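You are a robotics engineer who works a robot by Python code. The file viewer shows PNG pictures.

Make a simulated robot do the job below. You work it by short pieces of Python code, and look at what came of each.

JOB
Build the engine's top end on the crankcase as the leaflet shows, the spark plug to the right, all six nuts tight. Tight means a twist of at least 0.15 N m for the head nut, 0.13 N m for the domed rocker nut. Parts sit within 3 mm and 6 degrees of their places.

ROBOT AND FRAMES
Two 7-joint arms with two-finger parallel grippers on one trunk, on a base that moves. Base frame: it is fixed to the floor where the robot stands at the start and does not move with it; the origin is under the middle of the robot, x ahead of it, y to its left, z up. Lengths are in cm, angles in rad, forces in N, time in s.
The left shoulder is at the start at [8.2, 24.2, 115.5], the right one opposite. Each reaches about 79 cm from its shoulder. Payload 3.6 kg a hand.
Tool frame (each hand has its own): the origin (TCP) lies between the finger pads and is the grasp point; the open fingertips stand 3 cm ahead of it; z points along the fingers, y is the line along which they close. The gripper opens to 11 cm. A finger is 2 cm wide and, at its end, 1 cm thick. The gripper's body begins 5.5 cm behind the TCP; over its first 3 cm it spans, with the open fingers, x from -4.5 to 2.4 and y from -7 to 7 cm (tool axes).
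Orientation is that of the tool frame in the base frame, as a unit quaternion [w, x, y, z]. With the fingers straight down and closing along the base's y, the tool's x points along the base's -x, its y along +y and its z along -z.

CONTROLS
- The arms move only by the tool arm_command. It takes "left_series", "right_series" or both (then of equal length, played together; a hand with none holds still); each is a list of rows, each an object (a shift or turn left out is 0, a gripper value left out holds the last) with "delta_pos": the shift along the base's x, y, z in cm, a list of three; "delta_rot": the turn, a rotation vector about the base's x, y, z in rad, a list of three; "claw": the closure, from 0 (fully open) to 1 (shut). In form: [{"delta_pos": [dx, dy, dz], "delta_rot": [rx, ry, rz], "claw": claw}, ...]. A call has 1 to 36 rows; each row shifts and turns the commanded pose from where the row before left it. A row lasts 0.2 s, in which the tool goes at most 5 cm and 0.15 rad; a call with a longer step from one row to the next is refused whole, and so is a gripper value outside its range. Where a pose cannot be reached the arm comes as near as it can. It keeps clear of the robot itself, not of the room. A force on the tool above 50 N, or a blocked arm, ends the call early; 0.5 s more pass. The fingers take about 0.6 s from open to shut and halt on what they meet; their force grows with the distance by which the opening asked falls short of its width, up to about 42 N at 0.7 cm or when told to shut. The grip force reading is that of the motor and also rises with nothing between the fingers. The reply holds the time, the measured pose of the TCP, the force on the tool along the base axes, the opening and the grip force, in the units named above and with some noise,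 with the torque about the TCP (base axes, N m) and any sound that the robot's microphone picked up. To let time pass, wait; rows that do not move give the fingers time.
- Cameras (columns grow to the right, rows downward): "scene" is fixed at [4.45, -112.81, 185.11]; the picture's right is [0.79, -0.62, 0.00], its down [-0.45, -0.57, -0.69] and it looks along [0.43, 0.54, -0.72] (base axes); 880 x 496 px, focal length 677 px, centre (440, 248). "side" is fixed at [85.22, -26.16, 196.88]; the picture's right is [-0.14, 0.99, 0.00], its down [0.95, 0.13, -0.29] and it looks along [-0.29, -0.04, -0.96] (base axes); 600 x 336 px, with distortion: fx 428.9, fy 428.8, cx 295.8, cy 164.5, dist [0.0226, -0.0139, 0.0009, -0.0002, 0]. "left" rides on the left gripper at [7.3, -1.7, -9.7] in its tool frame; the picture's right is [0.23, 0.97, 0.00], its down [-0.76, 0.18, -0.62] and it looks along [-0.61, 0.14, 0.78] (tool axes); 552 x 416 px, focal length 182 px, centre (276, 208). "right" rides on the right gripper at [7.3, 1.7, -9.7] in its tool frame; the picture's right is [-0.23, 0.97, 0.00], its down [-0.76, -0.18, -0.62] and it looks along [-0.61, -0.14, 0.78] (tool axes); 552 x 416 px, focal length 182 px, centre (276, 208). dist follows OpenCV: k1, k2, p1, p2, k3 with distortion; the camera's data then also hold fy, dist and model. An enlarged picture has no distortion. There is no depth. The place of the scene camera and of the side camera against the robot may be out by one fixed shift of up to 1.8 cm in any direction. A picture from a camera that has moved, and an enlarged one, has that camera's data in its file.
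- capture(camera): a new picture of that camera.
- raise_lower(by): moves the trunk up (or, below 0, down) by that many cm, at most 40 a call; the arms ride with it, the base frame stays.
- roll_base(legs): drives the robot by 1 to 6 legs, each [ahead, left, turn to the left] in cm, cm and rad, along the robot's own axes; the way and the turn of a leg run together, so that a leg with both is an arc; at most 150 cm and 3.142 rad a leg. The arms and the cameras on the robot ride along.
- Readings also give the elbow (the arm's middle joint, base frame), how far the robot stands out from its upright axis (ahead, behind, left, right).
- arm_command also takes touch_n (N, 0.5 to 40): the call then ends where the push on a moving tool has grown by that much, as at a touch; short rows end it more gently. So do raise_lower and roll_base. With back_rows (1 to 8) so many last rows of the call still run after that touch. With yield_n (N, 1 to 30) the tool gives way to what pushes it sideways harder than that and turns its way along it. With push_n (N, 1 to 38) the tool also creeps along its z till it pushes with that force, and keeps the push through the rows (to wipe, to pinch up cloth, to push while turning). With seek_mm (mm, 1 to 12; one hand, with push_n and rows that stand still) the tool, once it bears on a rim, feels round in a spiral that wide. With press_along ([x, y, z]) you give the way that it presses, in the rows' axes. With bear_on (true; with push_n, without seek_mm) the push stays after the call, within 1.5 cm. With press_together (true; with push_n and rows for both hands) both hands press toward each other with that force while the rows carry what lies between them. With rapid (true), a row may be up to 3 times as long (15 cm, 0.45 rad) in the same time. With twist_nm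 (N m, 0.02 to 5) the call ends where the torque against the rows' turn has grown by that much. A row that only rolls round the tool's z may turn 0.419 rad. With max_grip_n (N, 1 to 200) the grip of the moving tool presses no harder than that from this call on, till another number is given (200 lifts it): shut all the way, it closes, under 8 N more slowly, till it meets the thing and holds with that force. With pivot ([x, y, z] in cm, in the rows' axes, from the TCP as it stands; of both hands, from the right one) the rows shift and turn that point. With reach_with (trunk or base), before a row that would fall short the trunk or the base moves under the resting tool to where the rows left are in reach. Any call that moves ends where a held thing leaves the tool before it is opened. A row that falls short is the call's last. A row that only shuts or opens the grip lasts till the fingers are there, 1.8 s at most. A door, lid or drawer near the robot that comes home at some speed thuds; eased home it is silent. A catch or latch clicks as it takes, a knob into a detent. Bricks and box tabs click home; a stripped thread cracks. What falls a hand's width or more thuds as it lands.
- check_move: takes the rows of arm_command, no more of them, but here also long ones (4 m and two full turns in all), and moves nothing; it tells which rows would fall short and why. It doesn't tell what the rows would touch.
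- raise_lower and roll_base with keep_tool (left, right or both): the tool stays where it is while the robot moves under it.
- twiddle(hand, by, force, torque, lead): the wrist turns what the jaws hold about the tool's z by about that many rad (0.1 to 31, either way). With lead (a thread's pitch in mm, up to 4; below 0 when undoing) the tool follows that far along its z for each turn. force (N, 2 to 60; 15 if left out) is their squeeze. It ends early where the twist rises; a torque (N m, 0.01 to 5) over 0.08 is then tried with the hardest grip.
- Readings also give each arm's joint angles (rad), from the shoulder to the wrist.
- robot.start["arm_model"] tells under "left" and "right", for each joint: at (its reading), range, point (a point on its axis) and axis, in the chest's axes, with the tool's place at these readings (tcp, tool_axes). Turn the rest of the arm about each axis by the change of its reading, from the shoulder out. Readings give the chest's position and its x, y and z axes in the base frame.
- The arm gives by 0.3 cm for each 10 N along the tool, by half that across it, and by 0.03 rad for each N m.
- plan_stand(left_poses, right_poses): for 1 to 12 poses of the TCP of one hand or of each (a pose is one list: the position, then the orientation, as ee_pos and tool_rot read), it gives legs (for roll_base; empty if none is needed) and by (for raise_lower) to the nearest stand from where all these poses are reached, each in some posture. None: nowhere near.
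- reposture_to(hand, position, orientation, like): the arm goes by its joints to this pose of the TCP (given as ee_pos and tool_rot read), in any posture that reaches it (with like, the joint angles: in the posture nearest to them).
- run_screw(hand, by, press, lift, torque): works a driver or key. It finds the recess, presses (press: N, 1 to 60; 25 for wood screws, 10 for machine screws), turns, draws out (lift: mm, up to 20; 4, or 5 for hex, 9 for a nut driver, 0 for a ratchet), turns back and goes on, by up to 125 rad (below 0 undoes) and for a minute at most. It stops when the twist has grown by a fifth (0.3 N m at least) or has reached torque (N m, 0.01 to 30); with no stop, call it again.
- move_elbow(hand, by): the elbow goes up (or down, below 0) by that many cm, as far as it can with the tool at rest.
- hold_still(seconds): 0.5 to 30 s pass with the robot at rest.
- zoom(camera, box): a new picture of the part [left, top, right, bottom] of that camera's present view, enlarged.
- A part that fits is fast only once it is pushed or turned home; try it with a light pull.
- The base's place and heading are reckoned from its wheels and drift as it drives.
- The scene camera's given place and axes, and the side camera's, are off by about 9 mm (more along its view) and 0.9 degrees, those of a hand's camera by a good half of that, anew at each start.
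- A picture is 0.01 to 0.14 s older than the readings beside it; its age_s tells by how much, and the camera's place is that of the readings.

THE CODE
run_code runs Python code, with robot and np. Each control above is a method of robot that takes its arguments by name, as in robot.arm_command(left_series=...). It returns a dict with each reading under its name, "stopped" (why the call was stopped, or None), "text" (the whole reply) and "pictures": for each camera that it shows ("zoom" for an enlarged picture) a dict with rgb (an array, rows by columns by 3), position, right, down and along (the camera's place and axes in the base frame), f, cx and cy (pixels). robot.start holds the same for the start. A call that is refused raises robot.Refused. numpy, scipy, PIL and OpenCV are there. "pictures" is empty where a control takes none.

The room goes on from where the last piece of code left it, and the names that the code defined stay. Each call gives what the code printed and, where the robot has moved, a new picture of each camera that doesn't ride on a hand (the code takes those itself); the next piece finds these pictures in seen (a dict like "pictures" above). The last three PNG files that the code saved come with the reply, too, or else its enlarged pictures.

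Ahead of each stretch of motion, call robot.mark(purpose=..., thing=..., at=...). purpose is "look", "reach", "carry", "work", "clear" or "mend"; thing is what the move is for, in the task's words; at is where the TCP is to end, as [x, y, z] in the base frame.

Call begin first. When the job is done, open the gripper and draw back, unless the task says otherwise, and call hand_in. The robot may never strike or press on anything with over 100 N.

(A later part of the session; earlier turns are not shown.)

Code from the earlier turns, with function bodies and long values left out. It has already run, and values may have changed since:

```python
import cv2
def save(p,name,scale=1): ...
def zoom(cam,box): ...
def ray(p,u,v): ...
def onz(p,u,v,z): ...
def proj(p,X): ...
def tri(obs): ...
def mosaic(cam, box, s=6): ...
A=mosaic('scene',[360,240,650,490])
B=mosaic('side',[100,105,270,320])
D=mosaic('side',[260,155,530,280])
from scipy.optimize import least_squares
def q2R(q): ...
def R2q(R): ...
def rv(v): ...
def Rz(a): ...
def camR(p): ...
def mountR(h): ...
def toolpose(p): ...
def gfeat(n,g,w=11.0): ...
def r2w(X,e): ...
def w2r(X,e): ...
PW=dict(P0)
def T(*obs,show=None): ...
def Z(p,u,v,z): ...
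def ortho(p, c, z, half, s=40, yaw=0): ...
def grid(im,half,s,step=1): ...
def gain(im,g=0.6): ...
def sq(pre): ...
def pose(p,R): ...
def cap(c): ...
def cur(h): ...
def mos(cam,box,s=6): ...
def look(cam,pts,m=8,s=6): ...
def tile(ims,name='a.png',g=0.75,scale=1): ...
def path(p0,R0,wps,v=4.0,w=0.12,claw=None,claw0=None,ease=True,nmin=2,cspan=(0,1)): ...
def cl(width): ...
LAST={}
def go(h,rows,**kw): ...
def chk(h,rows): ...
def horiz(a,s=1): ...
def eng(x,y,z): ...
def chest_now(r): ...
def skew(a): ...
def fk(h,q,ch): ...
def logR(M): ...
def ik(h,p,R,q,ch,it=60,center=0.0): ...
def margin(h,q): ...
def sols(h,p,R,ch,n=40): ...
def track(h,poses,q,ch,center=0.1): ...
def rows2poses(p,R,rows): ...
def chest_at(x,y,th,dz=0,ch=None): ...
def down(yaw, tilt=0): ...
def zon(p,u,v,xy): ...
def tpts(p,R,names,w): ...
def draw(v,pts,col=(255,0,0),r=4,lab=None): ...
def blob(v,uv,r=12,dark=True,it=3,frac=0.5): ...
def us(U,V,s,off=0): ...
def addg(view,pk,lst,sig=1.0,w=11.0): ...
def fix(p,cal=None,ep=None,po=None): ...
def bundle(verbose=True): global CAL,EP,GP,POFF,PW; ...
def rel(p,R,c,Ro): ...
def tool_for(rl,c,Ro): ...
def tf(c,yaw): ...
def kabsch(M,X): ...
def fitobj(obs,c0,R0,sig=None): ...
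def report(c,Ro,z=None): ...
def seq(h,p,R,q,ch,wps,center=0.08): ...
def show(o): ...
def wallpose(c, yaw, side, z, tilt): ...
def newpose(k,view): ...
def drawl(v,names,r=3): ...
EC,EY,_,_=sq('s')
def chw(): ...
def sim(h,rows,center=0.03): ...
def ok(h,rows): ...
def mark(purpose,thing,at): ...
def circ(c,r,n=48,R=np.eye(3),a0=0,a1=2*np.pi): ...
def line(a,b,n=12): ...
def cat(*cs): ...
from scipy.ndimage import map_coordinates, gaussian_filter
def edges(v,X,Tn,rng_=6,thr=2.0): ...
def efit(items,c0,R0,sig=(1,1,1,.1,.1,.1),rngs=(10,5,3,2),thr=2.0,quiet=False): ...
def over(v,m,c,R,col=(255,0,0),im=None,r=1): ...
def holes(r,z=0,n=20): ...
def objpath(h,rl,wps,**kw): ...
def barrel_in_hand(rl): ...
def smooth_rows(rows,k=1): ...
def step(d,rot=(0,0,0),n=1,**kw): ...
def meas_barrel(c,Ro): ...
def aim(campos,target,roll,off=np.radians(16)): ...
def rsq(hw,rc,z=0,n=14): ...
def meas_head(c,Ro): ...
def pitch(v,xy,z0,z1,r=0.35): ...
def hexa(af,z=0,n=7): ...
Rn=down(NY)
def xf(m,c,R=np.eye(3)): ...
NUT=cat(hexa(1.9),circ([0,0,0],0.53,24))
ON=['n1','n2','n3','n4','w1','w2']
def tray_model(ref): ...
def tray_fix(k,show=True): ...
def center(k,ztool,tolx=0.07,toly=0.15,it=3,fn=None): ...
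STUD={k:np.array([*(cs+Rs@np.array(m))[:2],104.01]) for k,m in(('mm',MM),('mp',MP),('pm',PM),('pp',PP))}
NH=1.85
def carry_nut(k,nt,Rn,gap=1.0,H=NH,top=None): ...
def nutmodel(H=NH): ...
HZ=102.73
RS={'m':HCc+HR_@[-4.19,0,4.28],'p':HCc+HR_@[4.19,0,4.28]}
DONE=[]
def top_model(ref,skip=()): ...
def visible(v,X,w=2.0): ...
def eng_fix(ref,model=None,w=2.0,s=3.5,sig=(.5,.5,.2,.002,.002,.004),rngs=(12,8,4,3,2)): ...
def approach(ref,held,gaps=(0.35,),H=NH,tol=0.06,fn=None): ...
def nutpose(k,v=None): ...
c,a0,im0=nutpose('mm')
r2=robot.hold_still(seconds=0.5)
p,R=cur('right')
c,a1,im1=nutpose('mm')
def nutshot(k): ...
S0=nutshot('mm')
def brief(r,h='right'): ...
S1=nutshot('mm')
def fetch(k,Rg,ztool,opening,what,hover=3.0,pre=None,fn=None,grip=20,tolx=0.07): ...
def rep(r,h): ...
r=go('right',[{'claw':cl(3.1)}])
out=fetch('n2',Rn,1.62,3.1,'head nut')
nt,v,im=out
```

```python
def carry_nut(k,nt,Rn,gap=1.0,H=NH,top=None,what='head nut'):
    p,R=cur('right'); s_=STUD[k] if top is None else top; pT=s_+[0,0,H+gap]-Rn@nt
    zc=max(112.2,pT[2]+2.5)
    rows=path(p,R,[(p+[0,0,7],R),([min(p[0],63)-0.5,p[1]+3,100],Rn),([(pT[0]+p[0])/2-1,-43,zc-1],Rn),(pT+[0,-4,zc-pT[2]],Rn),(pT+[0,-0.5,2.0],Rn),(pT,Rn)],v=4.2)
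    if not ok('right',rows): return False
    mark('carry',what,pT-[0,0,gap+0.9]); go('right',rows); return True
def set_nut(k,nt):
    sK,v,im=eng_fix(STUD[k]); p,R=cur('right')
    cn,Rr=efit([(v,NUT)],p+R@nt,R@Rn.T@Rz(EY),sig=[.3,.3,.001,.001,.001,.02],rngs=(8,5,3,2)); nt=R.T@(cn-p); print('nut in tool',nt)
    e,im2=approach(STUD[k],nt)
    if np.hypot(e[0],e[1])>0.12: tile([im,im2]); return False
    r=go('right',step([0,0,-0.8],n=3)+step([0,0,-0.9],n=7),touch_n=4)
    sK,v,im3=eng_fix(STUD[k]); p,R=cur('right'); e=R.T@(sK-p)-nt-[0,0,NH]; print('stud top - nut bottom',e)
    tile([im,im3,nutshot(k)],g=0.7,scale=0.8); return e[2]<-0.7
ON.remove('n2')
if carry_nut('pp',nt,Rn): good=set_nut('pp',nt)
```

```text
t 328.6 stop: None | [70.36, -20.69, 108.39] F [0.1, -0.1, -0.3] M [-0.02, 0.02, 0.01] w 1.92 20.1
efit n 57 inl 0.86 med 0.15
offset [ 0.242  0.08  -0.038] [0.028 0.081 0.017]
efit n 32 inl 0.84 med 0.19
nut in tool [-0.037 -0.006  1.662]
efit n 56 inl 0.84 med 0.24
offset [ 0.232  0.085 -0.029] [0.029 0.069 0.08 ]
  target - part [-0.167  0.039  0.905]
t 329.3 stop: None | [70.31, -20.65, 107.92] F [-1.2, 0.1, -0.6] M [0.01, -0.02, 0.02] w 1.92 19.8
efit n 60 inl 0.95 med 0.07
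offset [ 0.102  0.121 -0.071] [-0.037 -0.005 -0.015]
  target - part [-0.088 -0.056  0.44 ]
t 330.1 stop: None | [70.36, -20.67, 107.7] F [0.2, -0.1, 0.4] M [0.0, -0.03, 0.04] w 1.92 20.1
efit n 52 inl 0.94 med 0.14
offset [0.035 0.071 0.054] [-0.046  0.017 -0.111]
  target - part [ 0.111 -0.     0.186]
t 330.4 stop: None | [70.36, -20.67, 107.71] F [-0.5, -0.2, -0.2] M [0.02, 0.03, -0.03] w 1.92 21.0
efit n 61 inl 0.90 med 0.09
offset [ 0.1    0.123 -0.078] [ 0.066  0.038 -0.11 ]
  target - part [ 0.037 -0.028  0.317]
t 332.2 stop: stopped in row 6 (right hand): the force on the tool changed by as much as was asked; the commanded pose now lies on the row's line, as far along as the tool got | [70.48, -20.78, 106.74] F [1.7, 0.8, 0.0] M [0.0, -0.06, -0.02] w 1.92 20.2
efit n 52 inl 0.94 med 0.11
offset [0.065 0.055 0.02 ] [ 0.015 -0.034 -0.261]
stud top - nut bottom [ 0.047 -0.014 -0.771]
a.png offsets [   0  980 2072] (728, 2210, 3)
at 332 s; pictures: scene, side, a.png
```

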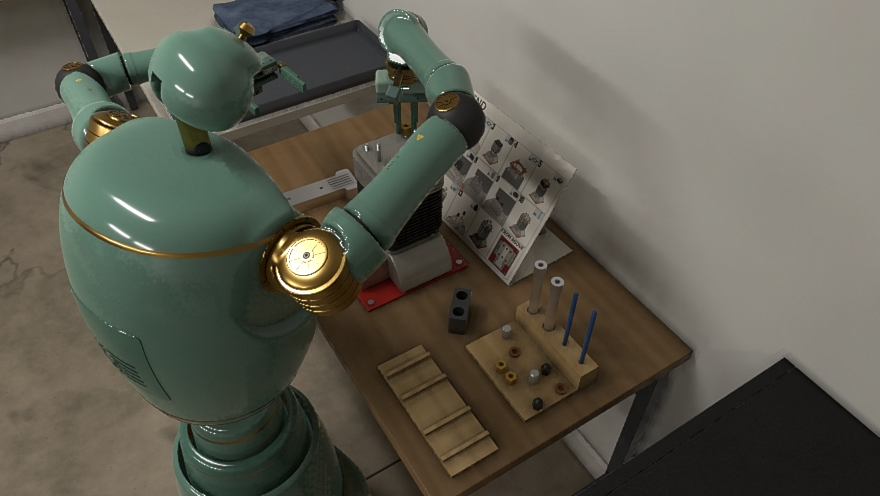

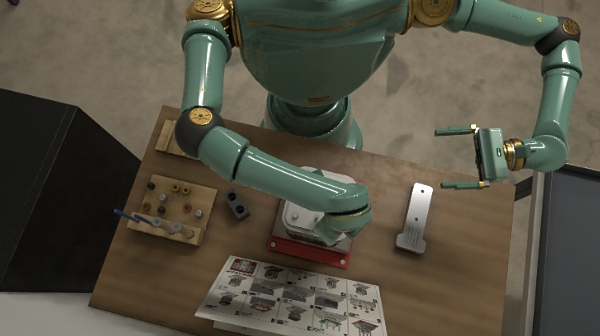

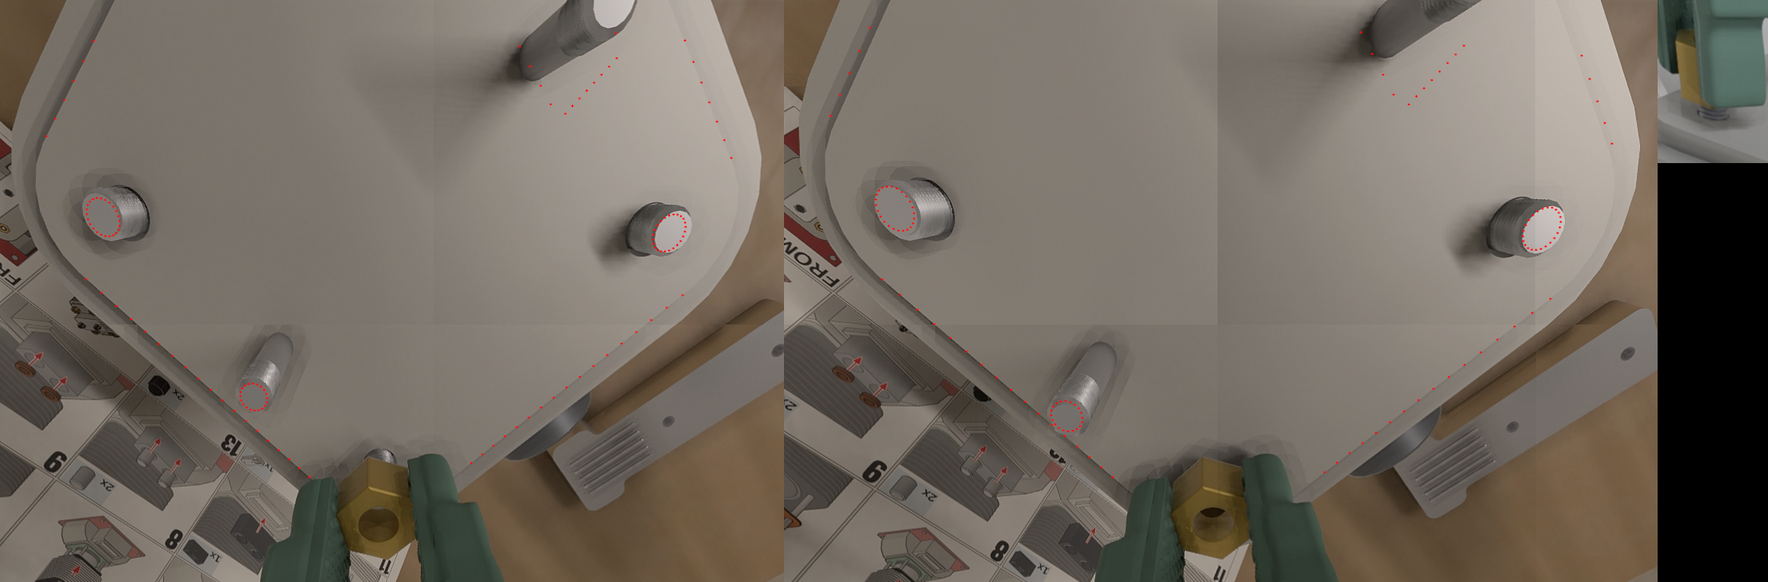

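```python
def tighten(what,torque,lead,maxcalls=3):
    p,R=cur('right'); mark('work',what,p-[0,0,0.4])
    for i in range(maxcalls):
        r=robot.twiddle(hand='right',by=31 if i==0 else 12,force=15,torque=torque,lead=lead); rep(r,'right')
        if r['stopped'] is not None: break
        if 'crack' in r['text']: break
    return r
r=tighten('head nut',0.23,1.5,2)
c,a,im=nutpose('pp'); tile([im,nutshot('pp')],g=0.7,scale=1.5)
```

```text
t 397.1 stop: None | [70.41, -20.75, 106.26] F [-0.6, 0.7, -0.6] M [0.02, 0.0, 0.0] w 3.16 0.1
   > fingers rolled: 20.769
   > strokes: 8
t 433.8 stop: the twist at the wrist rose to the torque asked for | [70.26, -20.66, 106.29] F [-0.2, 0.9, 0.1] M [0.02, -0.02, 0.01] w 3.11 0.1
   > fingers rolled: 4.52
   > strokes: 5
nut angle 29.9, hand yaw 95.6, off flats -5.8 in tool [ 0.073 -0.005  1.594]
a.png offsets [  0 288] (288, 426, 3)
at 434 s; pictures: scene, side, a.png
```

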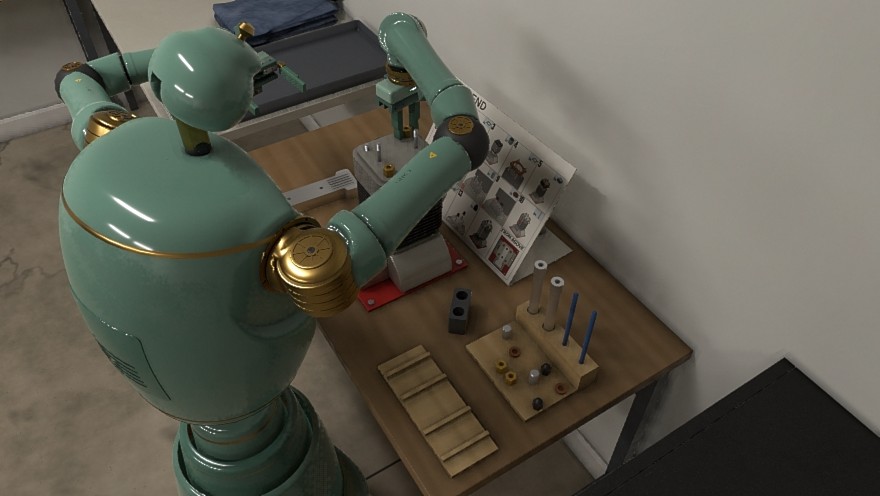

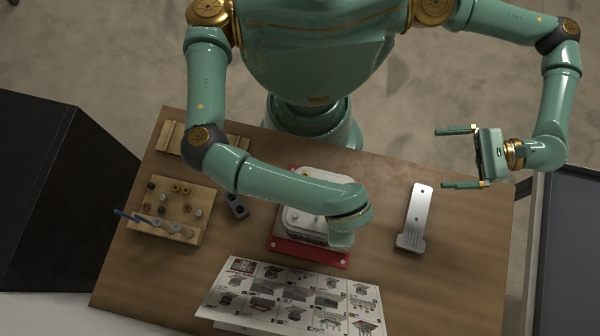

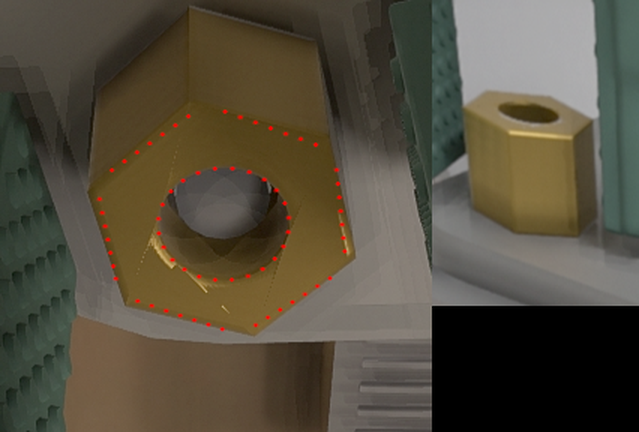

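```python
DONE.append('pp')
def approach(ref,held,gaps=(0.35,),H=NH,tol=0.1,fn=None):
    for i,g in enumerate(list(gaps)+[gaps[-1]-0.12,None]):
        sK,v,im=(fn or eng_fix)(ref); p,R=cur('right'); e=sK-(p+R@(held+[0,0,H])); print('  target - part',R.T@e)
        if g is None or (i>=len(gaps) and np.hypot(e[0],e[1])<tol): break
        k=1.0 if i==0 else 0.7
        go('right',step([e[0]*k,e[1]*k,min(e[2]+g,0)],n=2 if i==0 else 1)+[{}])
    return e,im
out=fetch('n3',Rn,1.62,3.1,'head nut',tolx=0.1); nt,v,im0=out; good=False
if abs(nt[0])<0.2 and 1.85<LAST['right_gripper_width']<2.05:
    ON.remove('n3')
    if carry_nut('pm',nt,Rn): good=set_nut('pm',nt)
print(good)
```

```text
t 437.9 stop: None | [61.03, -62.88, 81.62] F [-0.3, 0.4, 0.5] M [-0.01, -0.04, -0.02] w 3.11 0.0
efit n 110 inl 0.75 med 0.47
offset [ 0.152  0.027 -0.019] [0.111 0.018 0.018]
 in tool err [-0.029 -0.059  3.176]
t 438.8 stop: None | [61.41, -62.93, 78.32] F [-0.4, -0.3, -0.1] M [0.01, -0.01, 0.01] w 3.11 0.0
efit n 102 inl 0.79 med 0.38
offset [ 0.01  -0.126 -0.097] [0.161 0.002 0.118]
 in tool err [ 0.039  0.144 -0.002]
t 439.9 stop: None | [61.42, -62.9, 78.32] F [-0.1, 1.0, 0.0] M [0.0, -0.04, 0.01] w 1.94 20.0
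efit n 76 inl 0.80 med 0.34
offset [ 0.014 -0.118 -0.135] [ 0.002 -0.033  0.094]
gripped; in tool [0.049 0.137 1.654]
t 443.7 stop: None | [69.49, -29.92, 108.47] F [0.3, -1.3, -0.5] M [-0.01, -0.02, 0.01] w 1.94 20.3
efit n 83 inl 0.95 med 0.23
offset [0.158 0.054 0.266] [-0.074 -0.626 -0.23 ]
efit n 35 inl 0.80 med 0.33
nut in tool [ 0.042 -0.008  1.654]
efit n 74 inl 0.99 med 0.27
offset [0.154 0.059 0.244] [-0.034 -0.569 -0.254]
  target - part [-0.13   0.074  0.814]
t 444.5 stop: None | [69.43, -29.76, 107.91] F [-0.3, 0.0, -0.5] M [0.03, 0.03, 0.02] w 1.94 20.6
efit n 74 inl 0.91 med 0.13
offset [0.193 0.048 0.09 ] [ 0.08  -0.204 -0.145]
  target - part [0.087 0.08  0.416]
t 445.0 stop: None | [69.4, -29.82, 107.82] F [-0.8, -0.6, 0.7] M [-0.04, 0.01, -0.01] w 1.94 20.5
efit n 66 inl 0.91 med 0.27
offset [0.193 0.12  0.018] [-0.014  0.36   0.155]
  target - part [-0.041  0.052  0.268]
t 447.2 stop: stopped in row 8 (right hand): the force on the tool changed by as much as was asked; the commanded pose now lies on the row's line, as far along as the tool got | [69.36, -29.81, 106.74] F [-0.9, -0.8, 1.3] M [-0.02, 0.09, 0.01] w 1.94 20.0
efit n 66 inl 0.92 med 0.20
offset [0.13  0.161 0.061] [-0.18  -0.398 -0.069]
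stud top - nut bottom [-0.034 -0.039 -0.829]
a.png offsets [   0  749 1561] (801, 1699, 3)
True
at 447 s; pictures: scene, side, a.png
```

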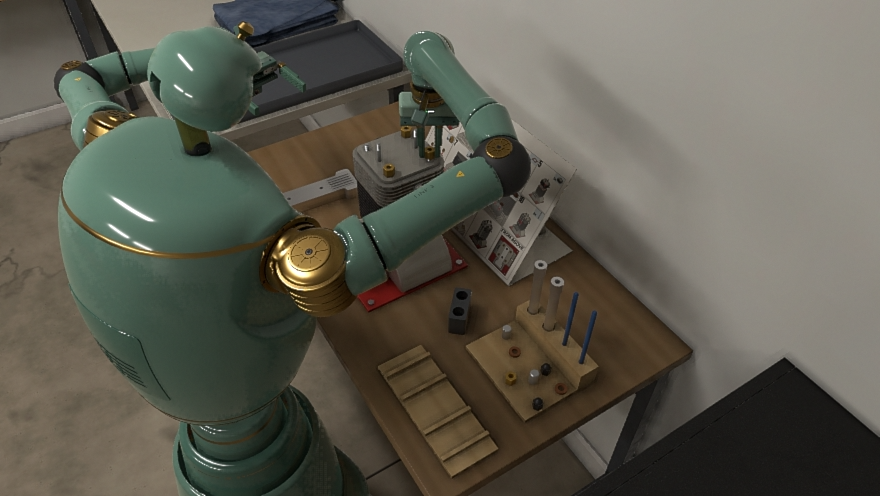

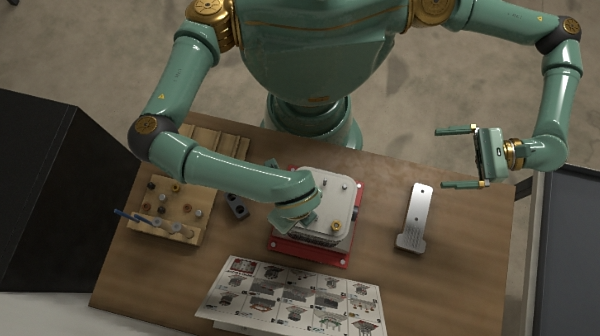

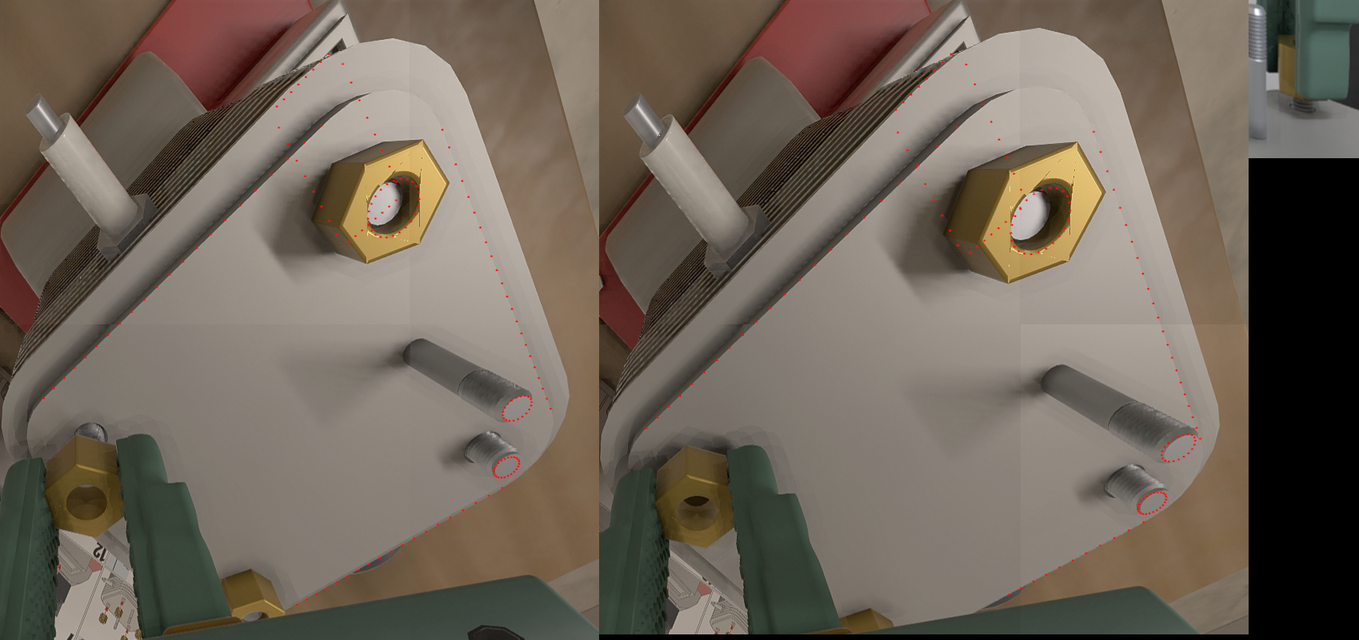

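```python
def efit(items,c0,R0,sig=(1,1,1,.1,.1,.1),rngs=(10,5,3,2),thr=2.0,quiet=False):
    c,R=np.array(c0,float),R0; c0=c.copy(); sig=np.array(sig,float); x=np.zeros(6); fx=[fix(v) for v,_ in items]
    for rg in rngs:
        E=[edges(v,c+m[0]@R.T,m[1]@R.T,rg,thr) for v,m in items]; fs=max(0.6,rg/5)
        def res(x):
            Rr=rv(x[3:])@R0
            r=np.concatenate([(((proj(f,c0+x[:3]+m[0]@Rr.T)-e[0])*e[1]).sum(1))[e[2]] for f,(v,m),e in zip(fx,items,E)])
            return np.concatenate([np.sign(r)*fs*np.sqrt(np.log1p((r/fs)**2)),x/sig*1.5])
        s=least_squares(res,x,x_scale=np.minimum(sig,[1,1,1,.1,.1,.1])); x=s.x; c,R=c0+x[:3],rv(x[3:])@R0
    r=s.fun[:-6]
    if not quiet: print('efit n',len(r),'inl %.2f'%(np.abs(r)<0.7).mean(),'med %.2f'%np.median(np.abs(r)))
    return c,R
r=tighten('head nut',0.23,1.5,2); good=False
if r['stopped'] and 'torque asked' in r['stopped']:
    DONE.append('pm'); c,a,imA=nutpose('pm')
    out=fetch('n4',Rn,1.62,3.1,'head nut',tolx=0.1); nt,v,im0=out
    if abs(nt[0])<0.2 and 1.85<LAST['right_gripper_width']<2.05:
        ON.remove('n4')
        if carry_nut('mp',nt,Rn): good=set_nut('mp',nt)
print(good)
```

```text
t 512.2 stop: None | [69.3, -29.76, 106.22] F [-0.6, 0.1, -0.1] M [0.01, 0.03, -0.02] w 3.18 0.1
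   > fingers rolled: 20.944
   > strokes: 8
t 549.8 stop: the twist at the wrist rose to the torque asked for | [69.29, -29.87, 106.36] F [1.2, 0.9, 0.0] M [-0.04, 0.01, 0.0] w 3.12 0.0
   > fingers rolled: 4.52
   > strokes: 5
nut angle 30.9, hand yaw 142.7, off flats 8.3 in tool [-0.051  0.049  1.597]
t 554.3 stop: None | [60.78, -66.31, 81.29] F [0.6, 0.1, 0.5] M [0.0, -0.02, 0.02] w 3.12 0.1
efit n 98 inl 0.85 med 0.22
offset [ 0.069 -0.079 -0.059] [0.017 0.011 0.03 ]
 in tool err [-0.239  0.073  3.029]
t 555.3 stop: None | [60.78, -65.86, 78.31] F [-0.6, -0.1, -0.5] M [-0.01, 0.0, 0.01] w 3.12 0.0
efit n 68 inl 0.79 med 0.36
offset [-0.003 -0.112 -0.086] [ 0.029  0.015 -0.118]
 in tool err [ 0.103 -0.08   0.041]
t 555.8 stop: None | [60.76, -66.0, 78.39] F [-0.2, 0.6, 0.3] M [-0.01, -0.02, 0.01] w 3.12 0.0
efit n 64 inl 0.83 med 0.34
offset [ 0.086 -0.037 -0.028] [ 0.023  0.012 -0.123]
 in tool err [ 0.035 -0.071  0.023]
t 557.1 stop: None | [60.74, -66.04, 78.35] F [0.0, -1.0, -0.6] M [-0.01, 0.0, -0.01] w 1.93 20.0
efit n 59 inl 0.86 med 0.24
offset [-0.083 -0.007  0.032] [-0.015 -0.034  0.27 ]
gripped; in tool [0.084 0.002 1.541]
t 561.4 stop: None | [61.29, -19.65, 108.32] F [0.1, -0.3, 0.1] M [0.03, 0.0, -0.01] w 1.93 20.5
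efit n 104 inl 0.90 med 0.34
offset [ 0.192  0.13  -0.172] [ 0.058  0.148 -0.083]
efit n 40 inl 0.93 med 0.39
nut in tool [ 0.068 -0.012  1.541]
efit n 102 inl 0.92 med 0.37
offset [ 0.191  0.133 -0.168] [ 0.057  0.155 -0.086]
  target - part [-0.157 -0.019  1.193]
t 562.1 stop: None | [61.3, -19.43, 107.59] F [-0.2, 0.8, 0.0] M [0.03, 0.04, 0.04] w 1.93 19.8
efit n 83 inl 0.90 med 0.25
offset [0.097 0.182 0.168] [ 0.021 -0.05  -0.26 ]
  target - part [0.066 0.094 0.099]
t 563.0 stop: None | [61.26, -19.38, 107.58] F [-0.6, -0.5, -1.1] M [0.0, 0.03, -0.01] w 1.93 20.2
efit n 87 inl 0.82 med 0.25
offset [0.039 0.147 0.068] [ 0.069 -0.103 -0.149]
  target - part [0.137 0.06  0.183]
a.png offsets [  0 819] (875, 1676, 3)
False
at 563 s; pictures: scene, side, a.png
```

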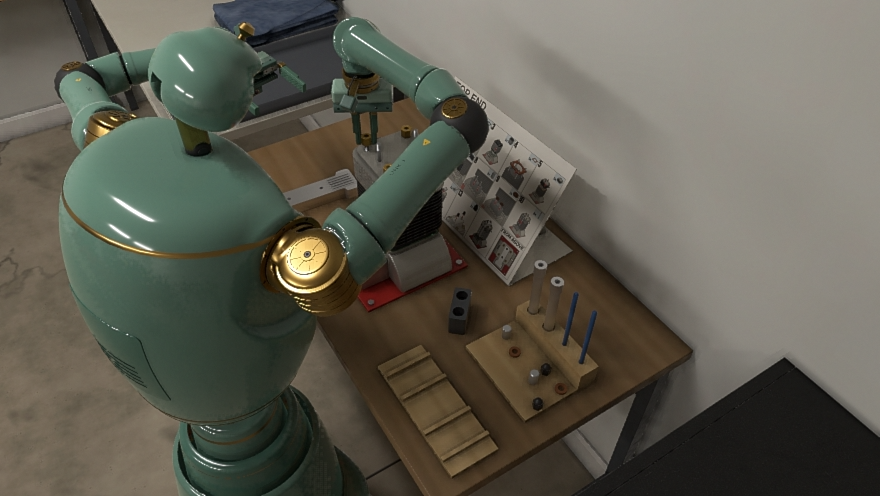

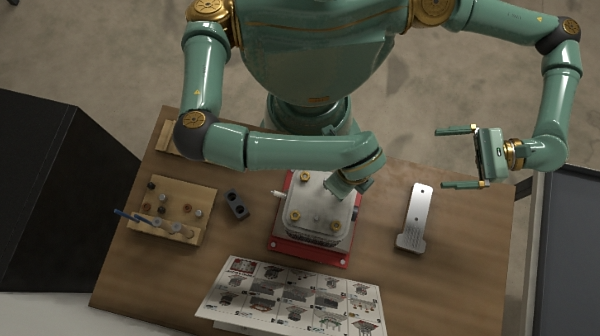

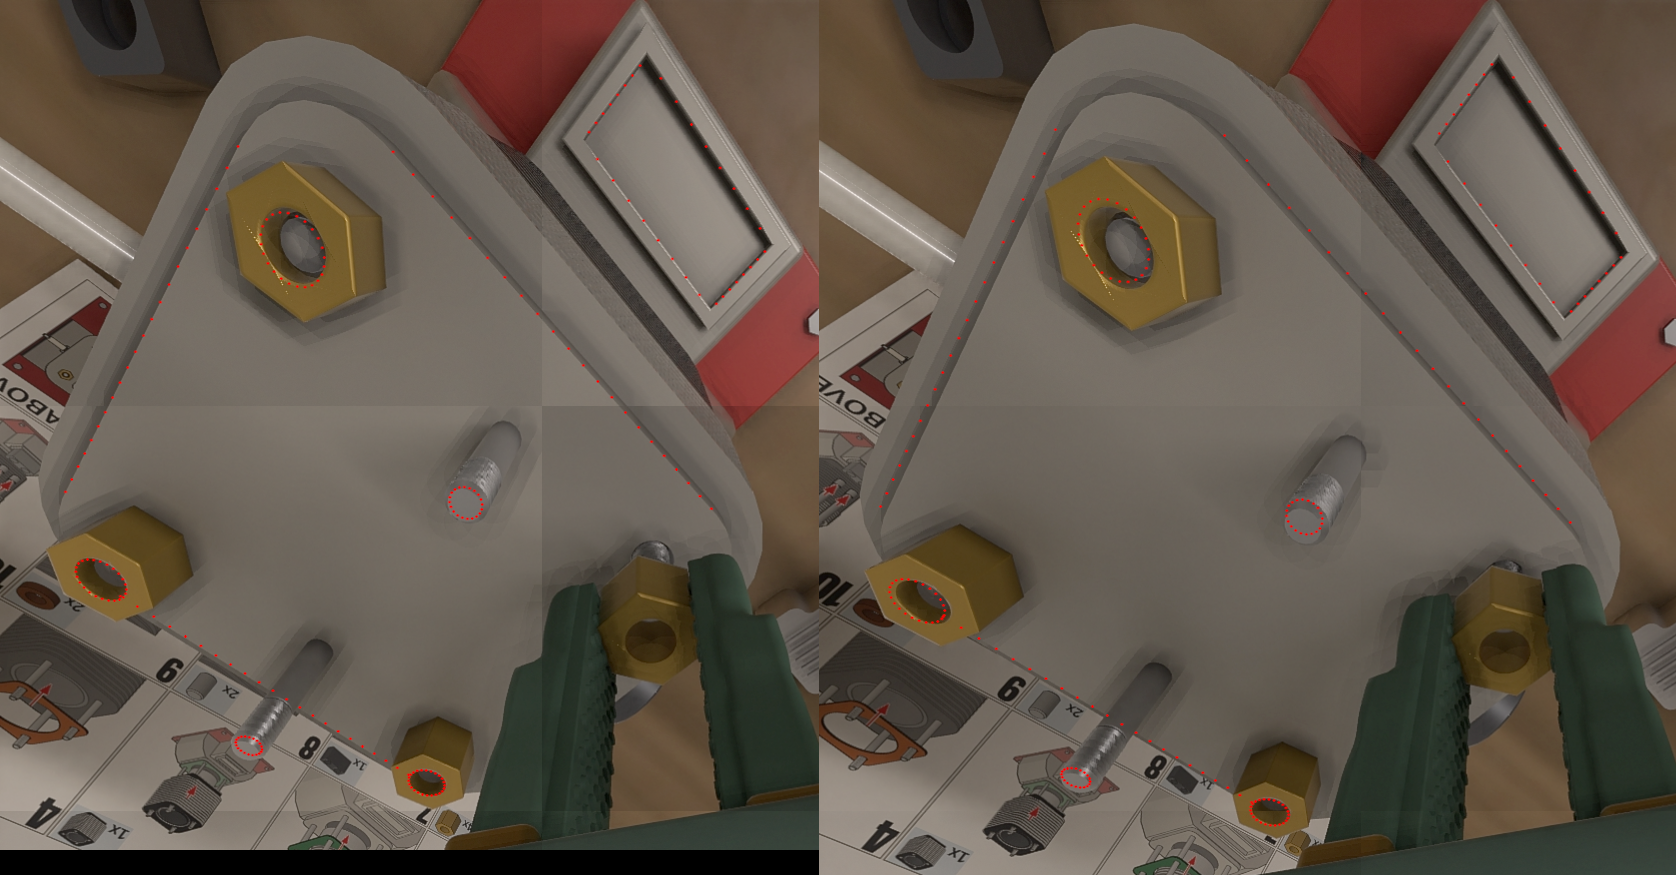

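```python
def score(v,m,c,R,rg=3):
    X=c+m[0]@R.T; e=edges(v,X,m[1]@R.T,rg,1.5); d2=np.sum((e[0]-proj(fix(v),X))**2,1); return float(np.exp(-d2/1.5)[e[2]].sum()/len(X))
def mfit(v,m,ref,sig,span=0.3,dz=(-0.2,0,0.2),R0=np.eye(3),top=4):
    if '_g' not in v: edges(v,ref+m[0][:2],m[1][:2])
    f=fix(v); X=m[0]@R0.T; Tn=m[1]@R0.T; uv=proj(f,ref+X); t=proj(f,ref+X+0.01*Tn)-uv; t/=np.linalg.norm(t,axis=1)[:,None]; n=np.stack([-t[:,1],t[:,0]],1)
    g=gaussian_filter(v['_g'],(1.0,1.0,0)); cand=[]
    for a in np.arange(-span,span+.01,0.05):
        for b in np.arange(-span,span+.01,0.05):
            for z in dz:
                P=proj(f,ref+[a,b,z]+X); S_=[np.stack([map_coordinates(g[...,k],[(P+s*n)[:,1],(P+s*n)[:,0]],order=1,mode='nearest') for k in range(3)],-1) for s in(-1.5,1.5)]
                cand.append((np.minimum(np.linalg.norm(S_[0]-S_[1],axis=1),10).mean(),a,b,z))
    cand.sort(reverse=True); best=None
    for sc_,a,b,z in cand[:top]:
        c,Ro=efit([(v,m)],ref+[a,b,z],R0,sig=sig,rngs=(4,3,2),quiet=True); s_=score(v,m,c,Ro)
        if best is None or s_>best[0]: best=(s_,c,Ro)
    print('mfit score %.2f'%best[0],'offset',best[1]-ref,np.degrees(logR(best[2]@R0.T))); return best[1],best[2]
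def eng_fix(ref,model=None,w=2.0,s=3.5,sig=(.5,.5,.2,.002,.002,.004)):
    m=model if model is not None else top_model(ref); v0=cap('right'); k=visible(v0,m[0]+ref,w); uv=proj(fix(v0),m[0]+ref)
    k&=(uv[:,0]>40)&(uv[:,0]<510)&(uv[:,1]>8)&(uv[:,1]<260)&((m[0]+ref-fix(v0)['position'])@fix(v0)['along']>2); m=(m[0][k],m[1][k])
    p,R=cur('right'); v=look('right',np.vstack([m[0]+ref,p+1*R[:,2],p+3*R[:,2]]),16,s)
    c,Ro=mfit(v,m,ref,sig,dz=(-0.2,-0.1,0,0.1,0.2)); return c,v,over(v,m,c,Ro)
sK,v,im=eng_fix(STUD['mp']); p,R=cur('right'); nt=np.array([0.068,-0.012,1.541]); print(R.T@(sK-p)-nt-[0,0,NH])
tile([im,cv2.resize(nutshot('mp')['rgb'],None,fx=2,fy=2)],g=0.7,scale=0.7)
```

```text
mfit score 0.44 offset [ 0.2    0.209 -0.078] [-0.026  0.083 -0.141]
[-0.009 -0.033  0.329]
a.png offsets [  0 857] (875, 1145, 3)
at 563 s; pictures: a.png
```

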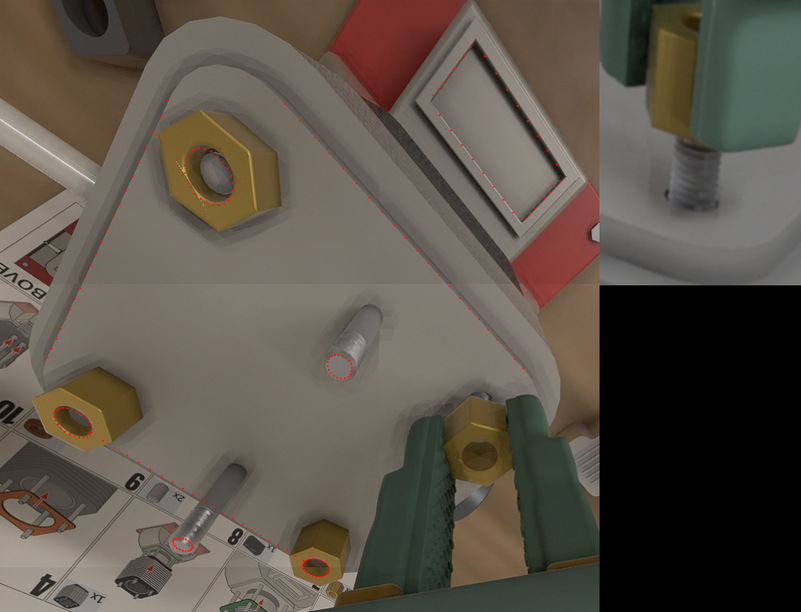

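```python
r=go('right',step([0,0,-0.8],n=3)+step([0,0,-0.9],n=7),touch_n=4)
sK,v,im3=eng_fix(STUD['mp']); p,R=cur('right'); e=R.T@(sK-p)-nt-[0,0,NH]; print(e)
if e[2]<-0.65:
    r=tighten('head nut',0.23,1.5,2); c,a,im=nutpose('mp')
V4=look('left',np.array([eng(a,b,z) for a in(-7,7) for b in(-7,7) for z in(102,106)]),4,6); tile([im,V4,imA],g=0.7)
```

```text
t 564.7 stop: stopped in row 6 (right hand): the force on the tool changed by as much as was asked; the commanded pose now lies on the row's line, as far along as the tool got | [61.35, -19.6, 106.82] F [-1.1, -1.6, 1.2] M [-0.01, 0.04, 0.03] w 1.93 20.5
mfit score 0.48 offset [ 0.119  0.229 -0.011] [ 0.077 -0.014 -0.151]
[-0.034  0.013 -0.611]
a.png offsets [   0  857 1553] (875, 1841, 3)
at 565 s; pictures: scene, side, a.png
```

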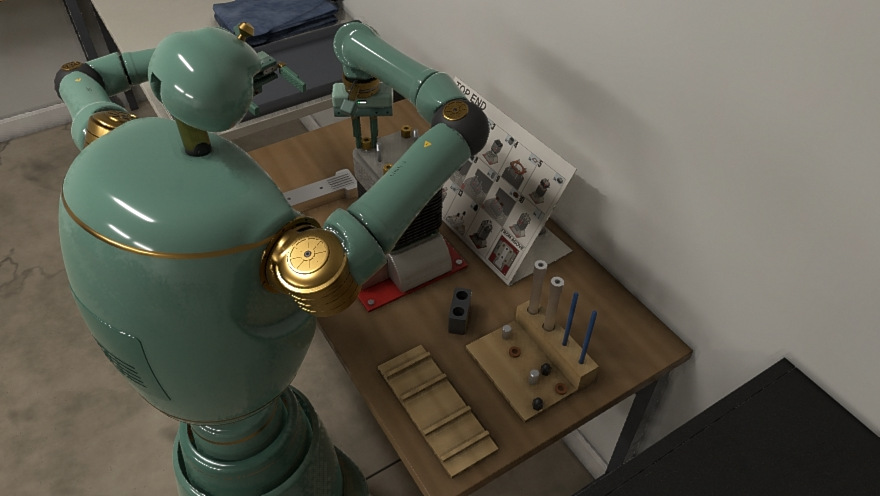

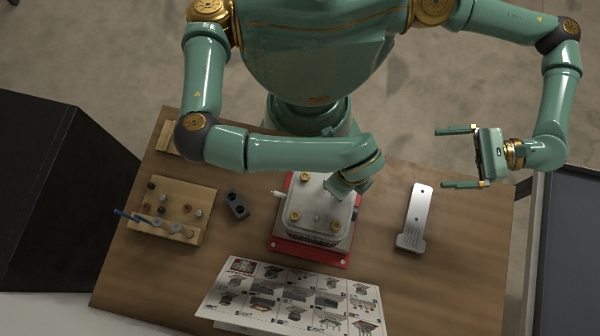

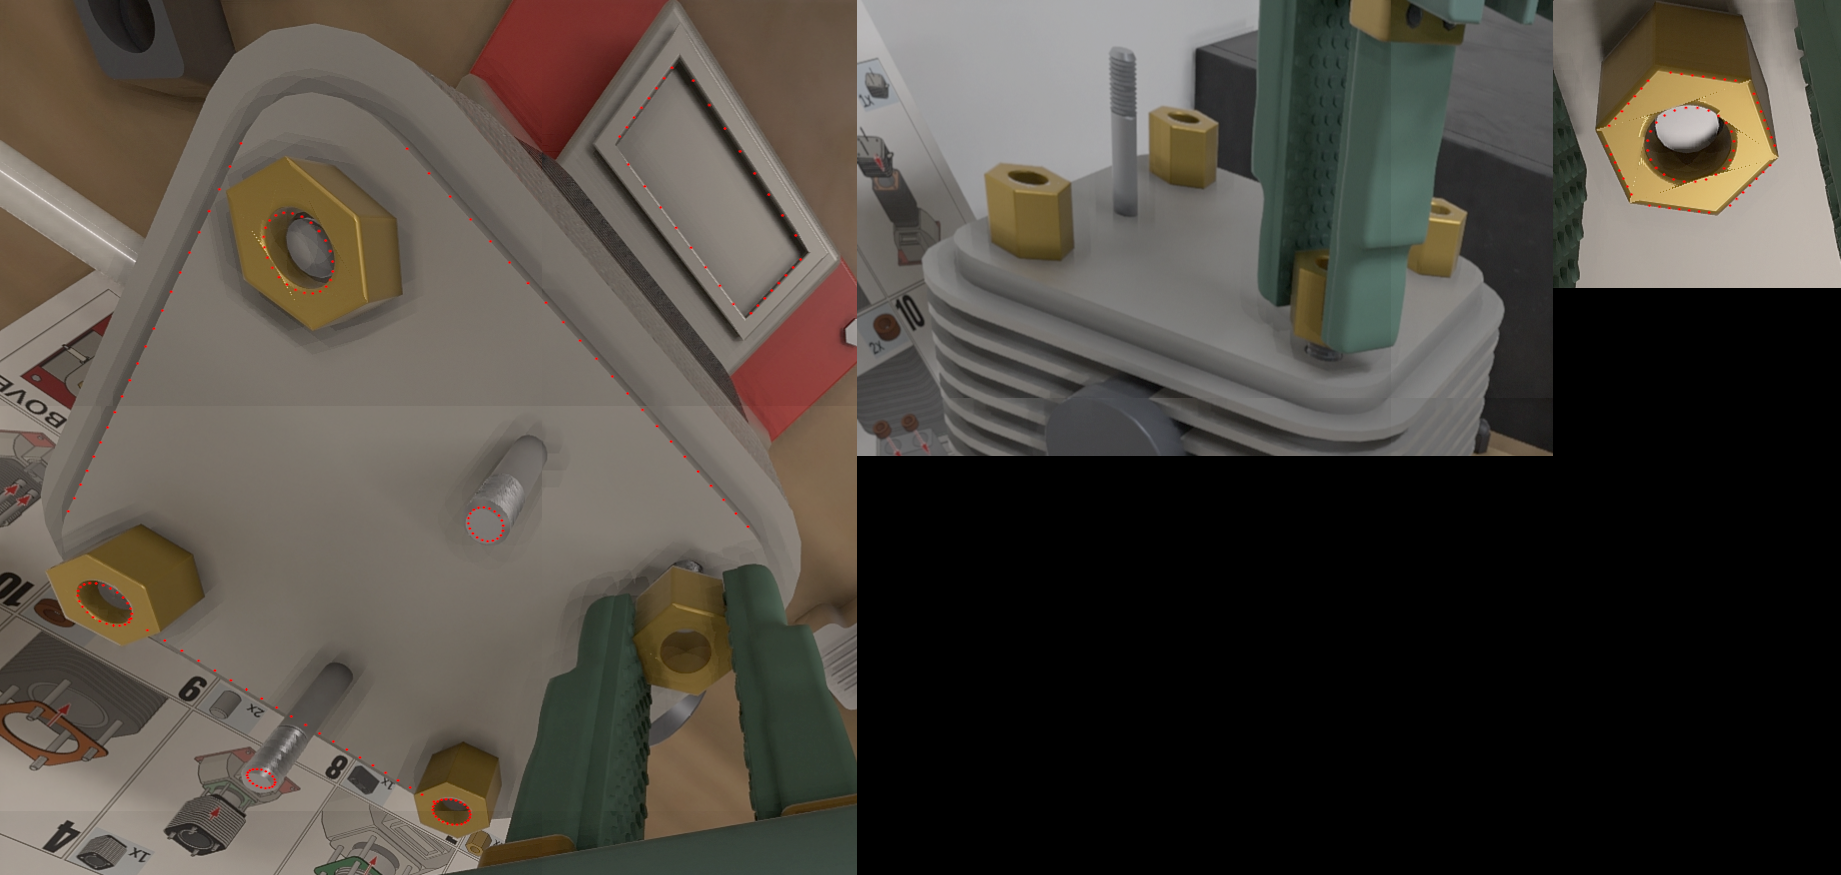

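```python
r=tighten('head nut',0.23,1.5,2); c,a,im=nutpose('mp')
V4=look('left',np.array([eng(a,b,z) for a in(-7,7) for b in(-7,7) for z in(102,106)]),4,6); tile([im,V4],g=0.7)
bm,bp=PW['blk_m'],PW['blk_p']; BC=(bm+bp)/2; BY=np.arctan2(*(bp-bm)[[1,0]]); print(BC,np.degrees(BY),np.linalg.norm(bp-bm))
pkc,pky,_,_=sq('pk')
save(np.hstack([grid(gain(ortho(B,BC,BC[2],5,60,BY-np.pi/2),0.5),5,60),grid(gain(ortho(A,BC,BC[2],5,60,BY-np.pi/2),0.5),5,60),grid(gain(ortho(D,pkc,pkc[2],5,60,EY),0.8),5,60)]),'b.png')
print(Rz(-EY)@(pkc-eng(0,0,0)))
```

```text
t 630.2 stop: None | [61.19, -19.63, 106.2] F [-0.2, 0.3, 0.2] M [0.02, 0.0, 0.01] w 3.17 0.1
   > fingers rolled: 20.769
   > strokes: 8
t 668.5 stop: the twist at the wrist rose to the torque asked for | [61.25, -19.64, 106.02] F [0.6, -0.8, 0.0] M [0.01, -0.02, 0.0] w 3.17 0.0
   > fingers rolled: 4.363
   > strokes: 5
nut angle 23.8, hand yaw 148.3, off flats -4.4 in tool [0.033 0.058 1.546]
a.png offsets [  0 288] (456, 990, 3)
[ 63.294 -47.466  79.025] 41.509840123174236 4.350297390743855
[-11.152   0.007  81.756]
at 669 s; pictures: scene, side, a.png, b.png
```

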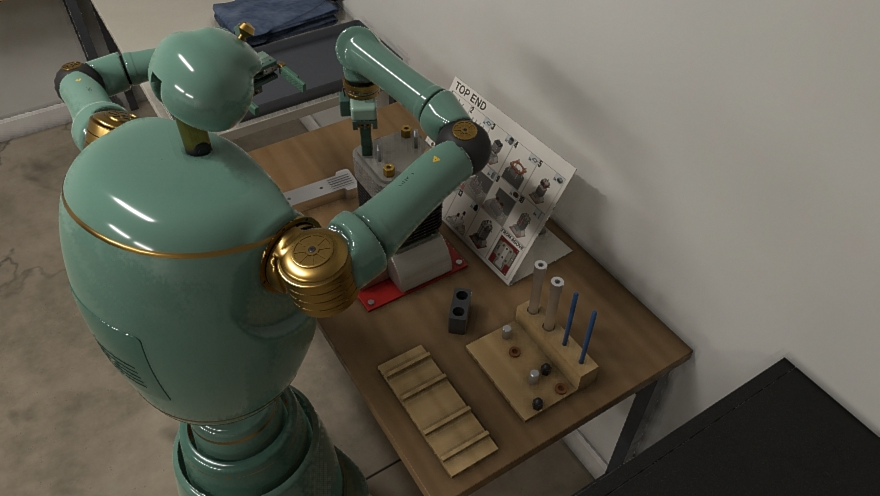

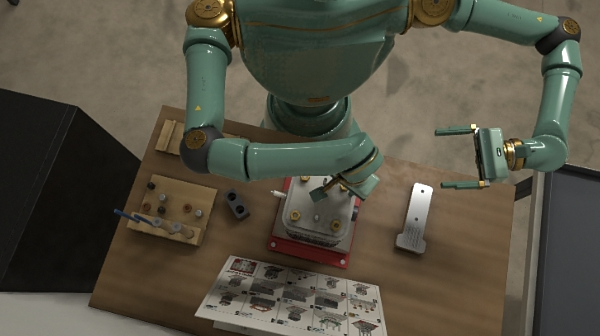

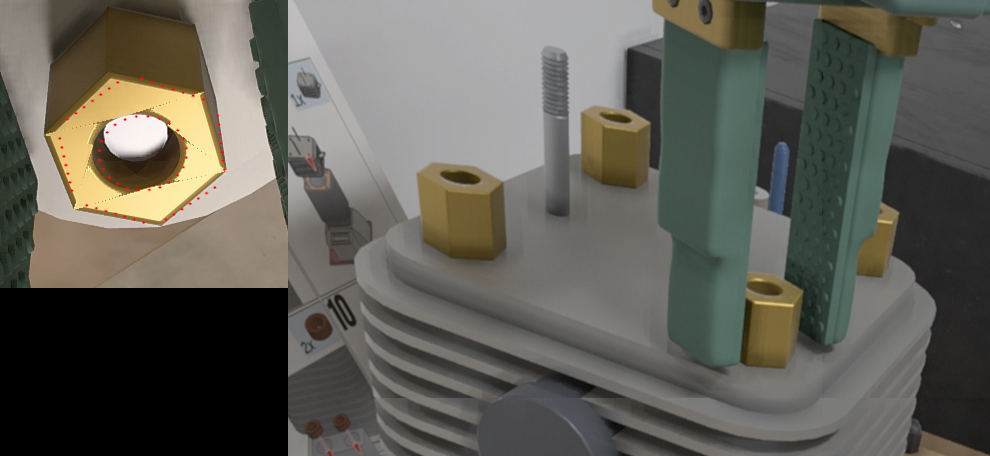

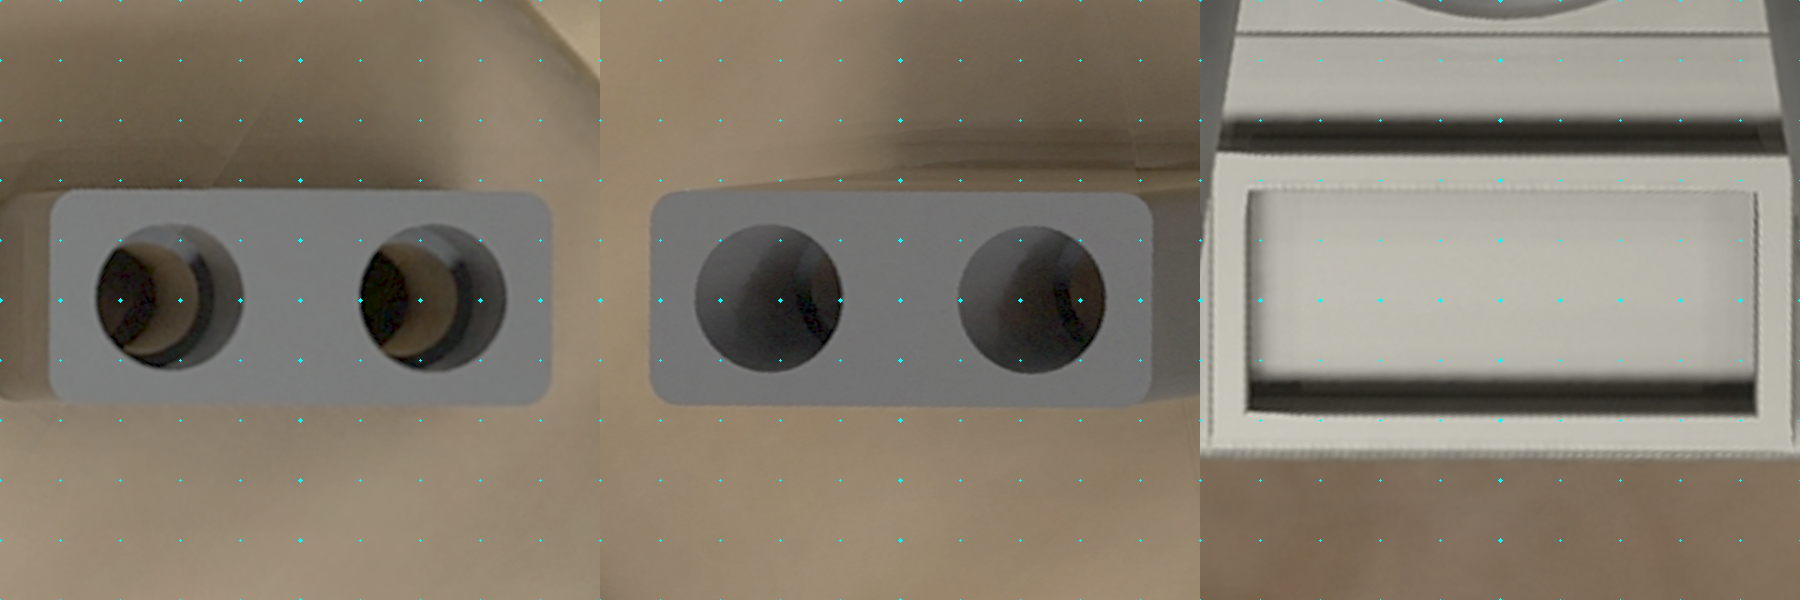

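```python
DONE.append('mp')
def rect(a,b,z=0,rc=0.5,n=10): return cat(line([a,-b+rc,z],[a,b-rc,z],2*n),line([-a,-b+rc,z],[-a,b-rc,z],2*n),line([-a+rc,b,z],[a-rc,b,z],n),line([-a+rc,-b,z],[a-rc,-b,z],n))
BH=4.89
BLK=cat(rect(1.785,4.185),circ([0,2.19,0],1.23,36),circ([0,-2.19,0],1.23,36))
Rblk=Rz(BY-np.pi/2); TB=np.radians(14); Rg=down(BY-np.pi/2,TB)
pk_=BC+[0,0,-1.1]-2.0*Rg[:,2]
p,R=cur('right'); w=logR(Rg@R.T); print(np.degrees(w))
def yawlerp(y0,y1,f,t=0): return down(y0+(y1-y0)*f,t)
y0=np.arctan2(-R[1,0],-R[0,0]); y1=BY-np.pi/2
wps=[([p[0],p[1],111],R),([59,-31,113],yawlerp(y0,y1,.3)),([58,-45,108],yawlerp(y0,y1,.72,0.05)),(pk_+[-1,-2.5,13],yawlerp(y0,y1,1,TB*.8)),(pk_+[0,0,4.5],Rg)]
rows=path(p,R,wps,v=4,w=0.147,claw=cl(9.8),claw0=cl(3.1),cspan=(0.3,0.8)); print(len(rows)); sim('right',rows)
ps=rows2poses(p,R,rows)
OBS={'plug':(eng(0,-7.5,100.8),eng(0,-11.6,100.8),0.7),'tube1':(PW['tube1'],PW['tube1']-[0,0,15],1.2),'tube2':(PW['tube2'],PW['tube2']-[0,0,15],1.2),'rod1':(PW['rod1'],PW['rod1']-[0,0,15],.5),'rod2':(PW['rod2'],PW['rod2']-[0,0,15],.5),'rsm':(RS['m'],RS['m']-[0,0,4],.4),'rsp':(RS['p'],RS['p']-[0,0,4],.4)}
def handpts(w):
    P=[]
    def box(lo,hi):
        g=[np.linspace(a,b,max(2,int((b-a)/1.2)+2)) for a,b in zip(lo,hi)]; P.append(np.stack(np.meshgrid(*g),-1).reshape(-1,3))
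    box([-2.4,-5.75,-10],[2.4,5.75,-5.5]); box([-4.5,-1.8,-10.5],[-2.4,1.8,-5.5]); box([6.2,0.2,-12],[9.6,3.6,-8.6])
    for s in(1,-1): box([-1,min(s*w/2,s*(w/2+1.0)),0.5],[1,max(s*w/2,s*(w/2+1.0)),3]); box([-1.2,min(s*w/2,s*(w/2+1.6)),-7],[1.2,max(s*w/2,s*(w/2+1.6)),0.5])
    t=np.linspace(0,2*np.pi,16,endpoint=False)
    for z,r_ in((-11,3.6),(-13,3.7),(-16,3.7),(-19,4.6),(-22,4.6)): P.append(np.stack([r_*np.cos(t),r_*np.sin(t),z+0*t],1))
    return np.vstack(P)
def engdist(X,top=102.75):
    Q=(X-eng(0,0,0))@Rz(EY); q=np.abs(Q[:,:2])-5.0; dxy=np.linalg.norm(np.maximum(q,0),axis=1)+np.minimum(q.max(1),0)-2.55; dz=Q[:,2]-top
    return np.where((dxy>0)&(dz>0),np.hypot(dxy,dz),np.maximum(dxy,dz))
def clear(ps,w,extra=None,skip=()):
    H=handpts(w); H=H if extra is None else np.vstack([H,extra]); out={}
    for i,(p_,R_) in enumerate(ps):
        X=p_+H@R_.T; d={'engine':engdist(X).min()}
        for k,(a,b,r_) in OBS.items():
            if k in skip: continue
            u_=b-a; t=np.clip((X-a)@u_/(u_@u_),0,1); d[k]=np.linalg.norm(X-a-t[:,None]*u_,axis=1).min()-r_
        for k in d:
            if k not in out or d[k]<out[k][0]: out[k]=(round(float(d[k]),1),i)
    print('clearances',{k:v for k,v in out.items() if v[0]<6}); return min(v[0] for v in out.values())
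clear(ps[4:]+[(pk_,Rg)],9.8)
```

```text
[-14.81   12.366 162.229]
29
model: err 0.00 margin 0.03 [ 1.84  0.87 -2.14  2.19  1.62 -1.58  2.98]
clearances {'engine': (4.1, 24), 'plug': (2.9, 25), 'rsm': (3.9, 2), 'rsp': (4.4, 2)}
at 669 s; pictures: none, as the robot has not moved
```

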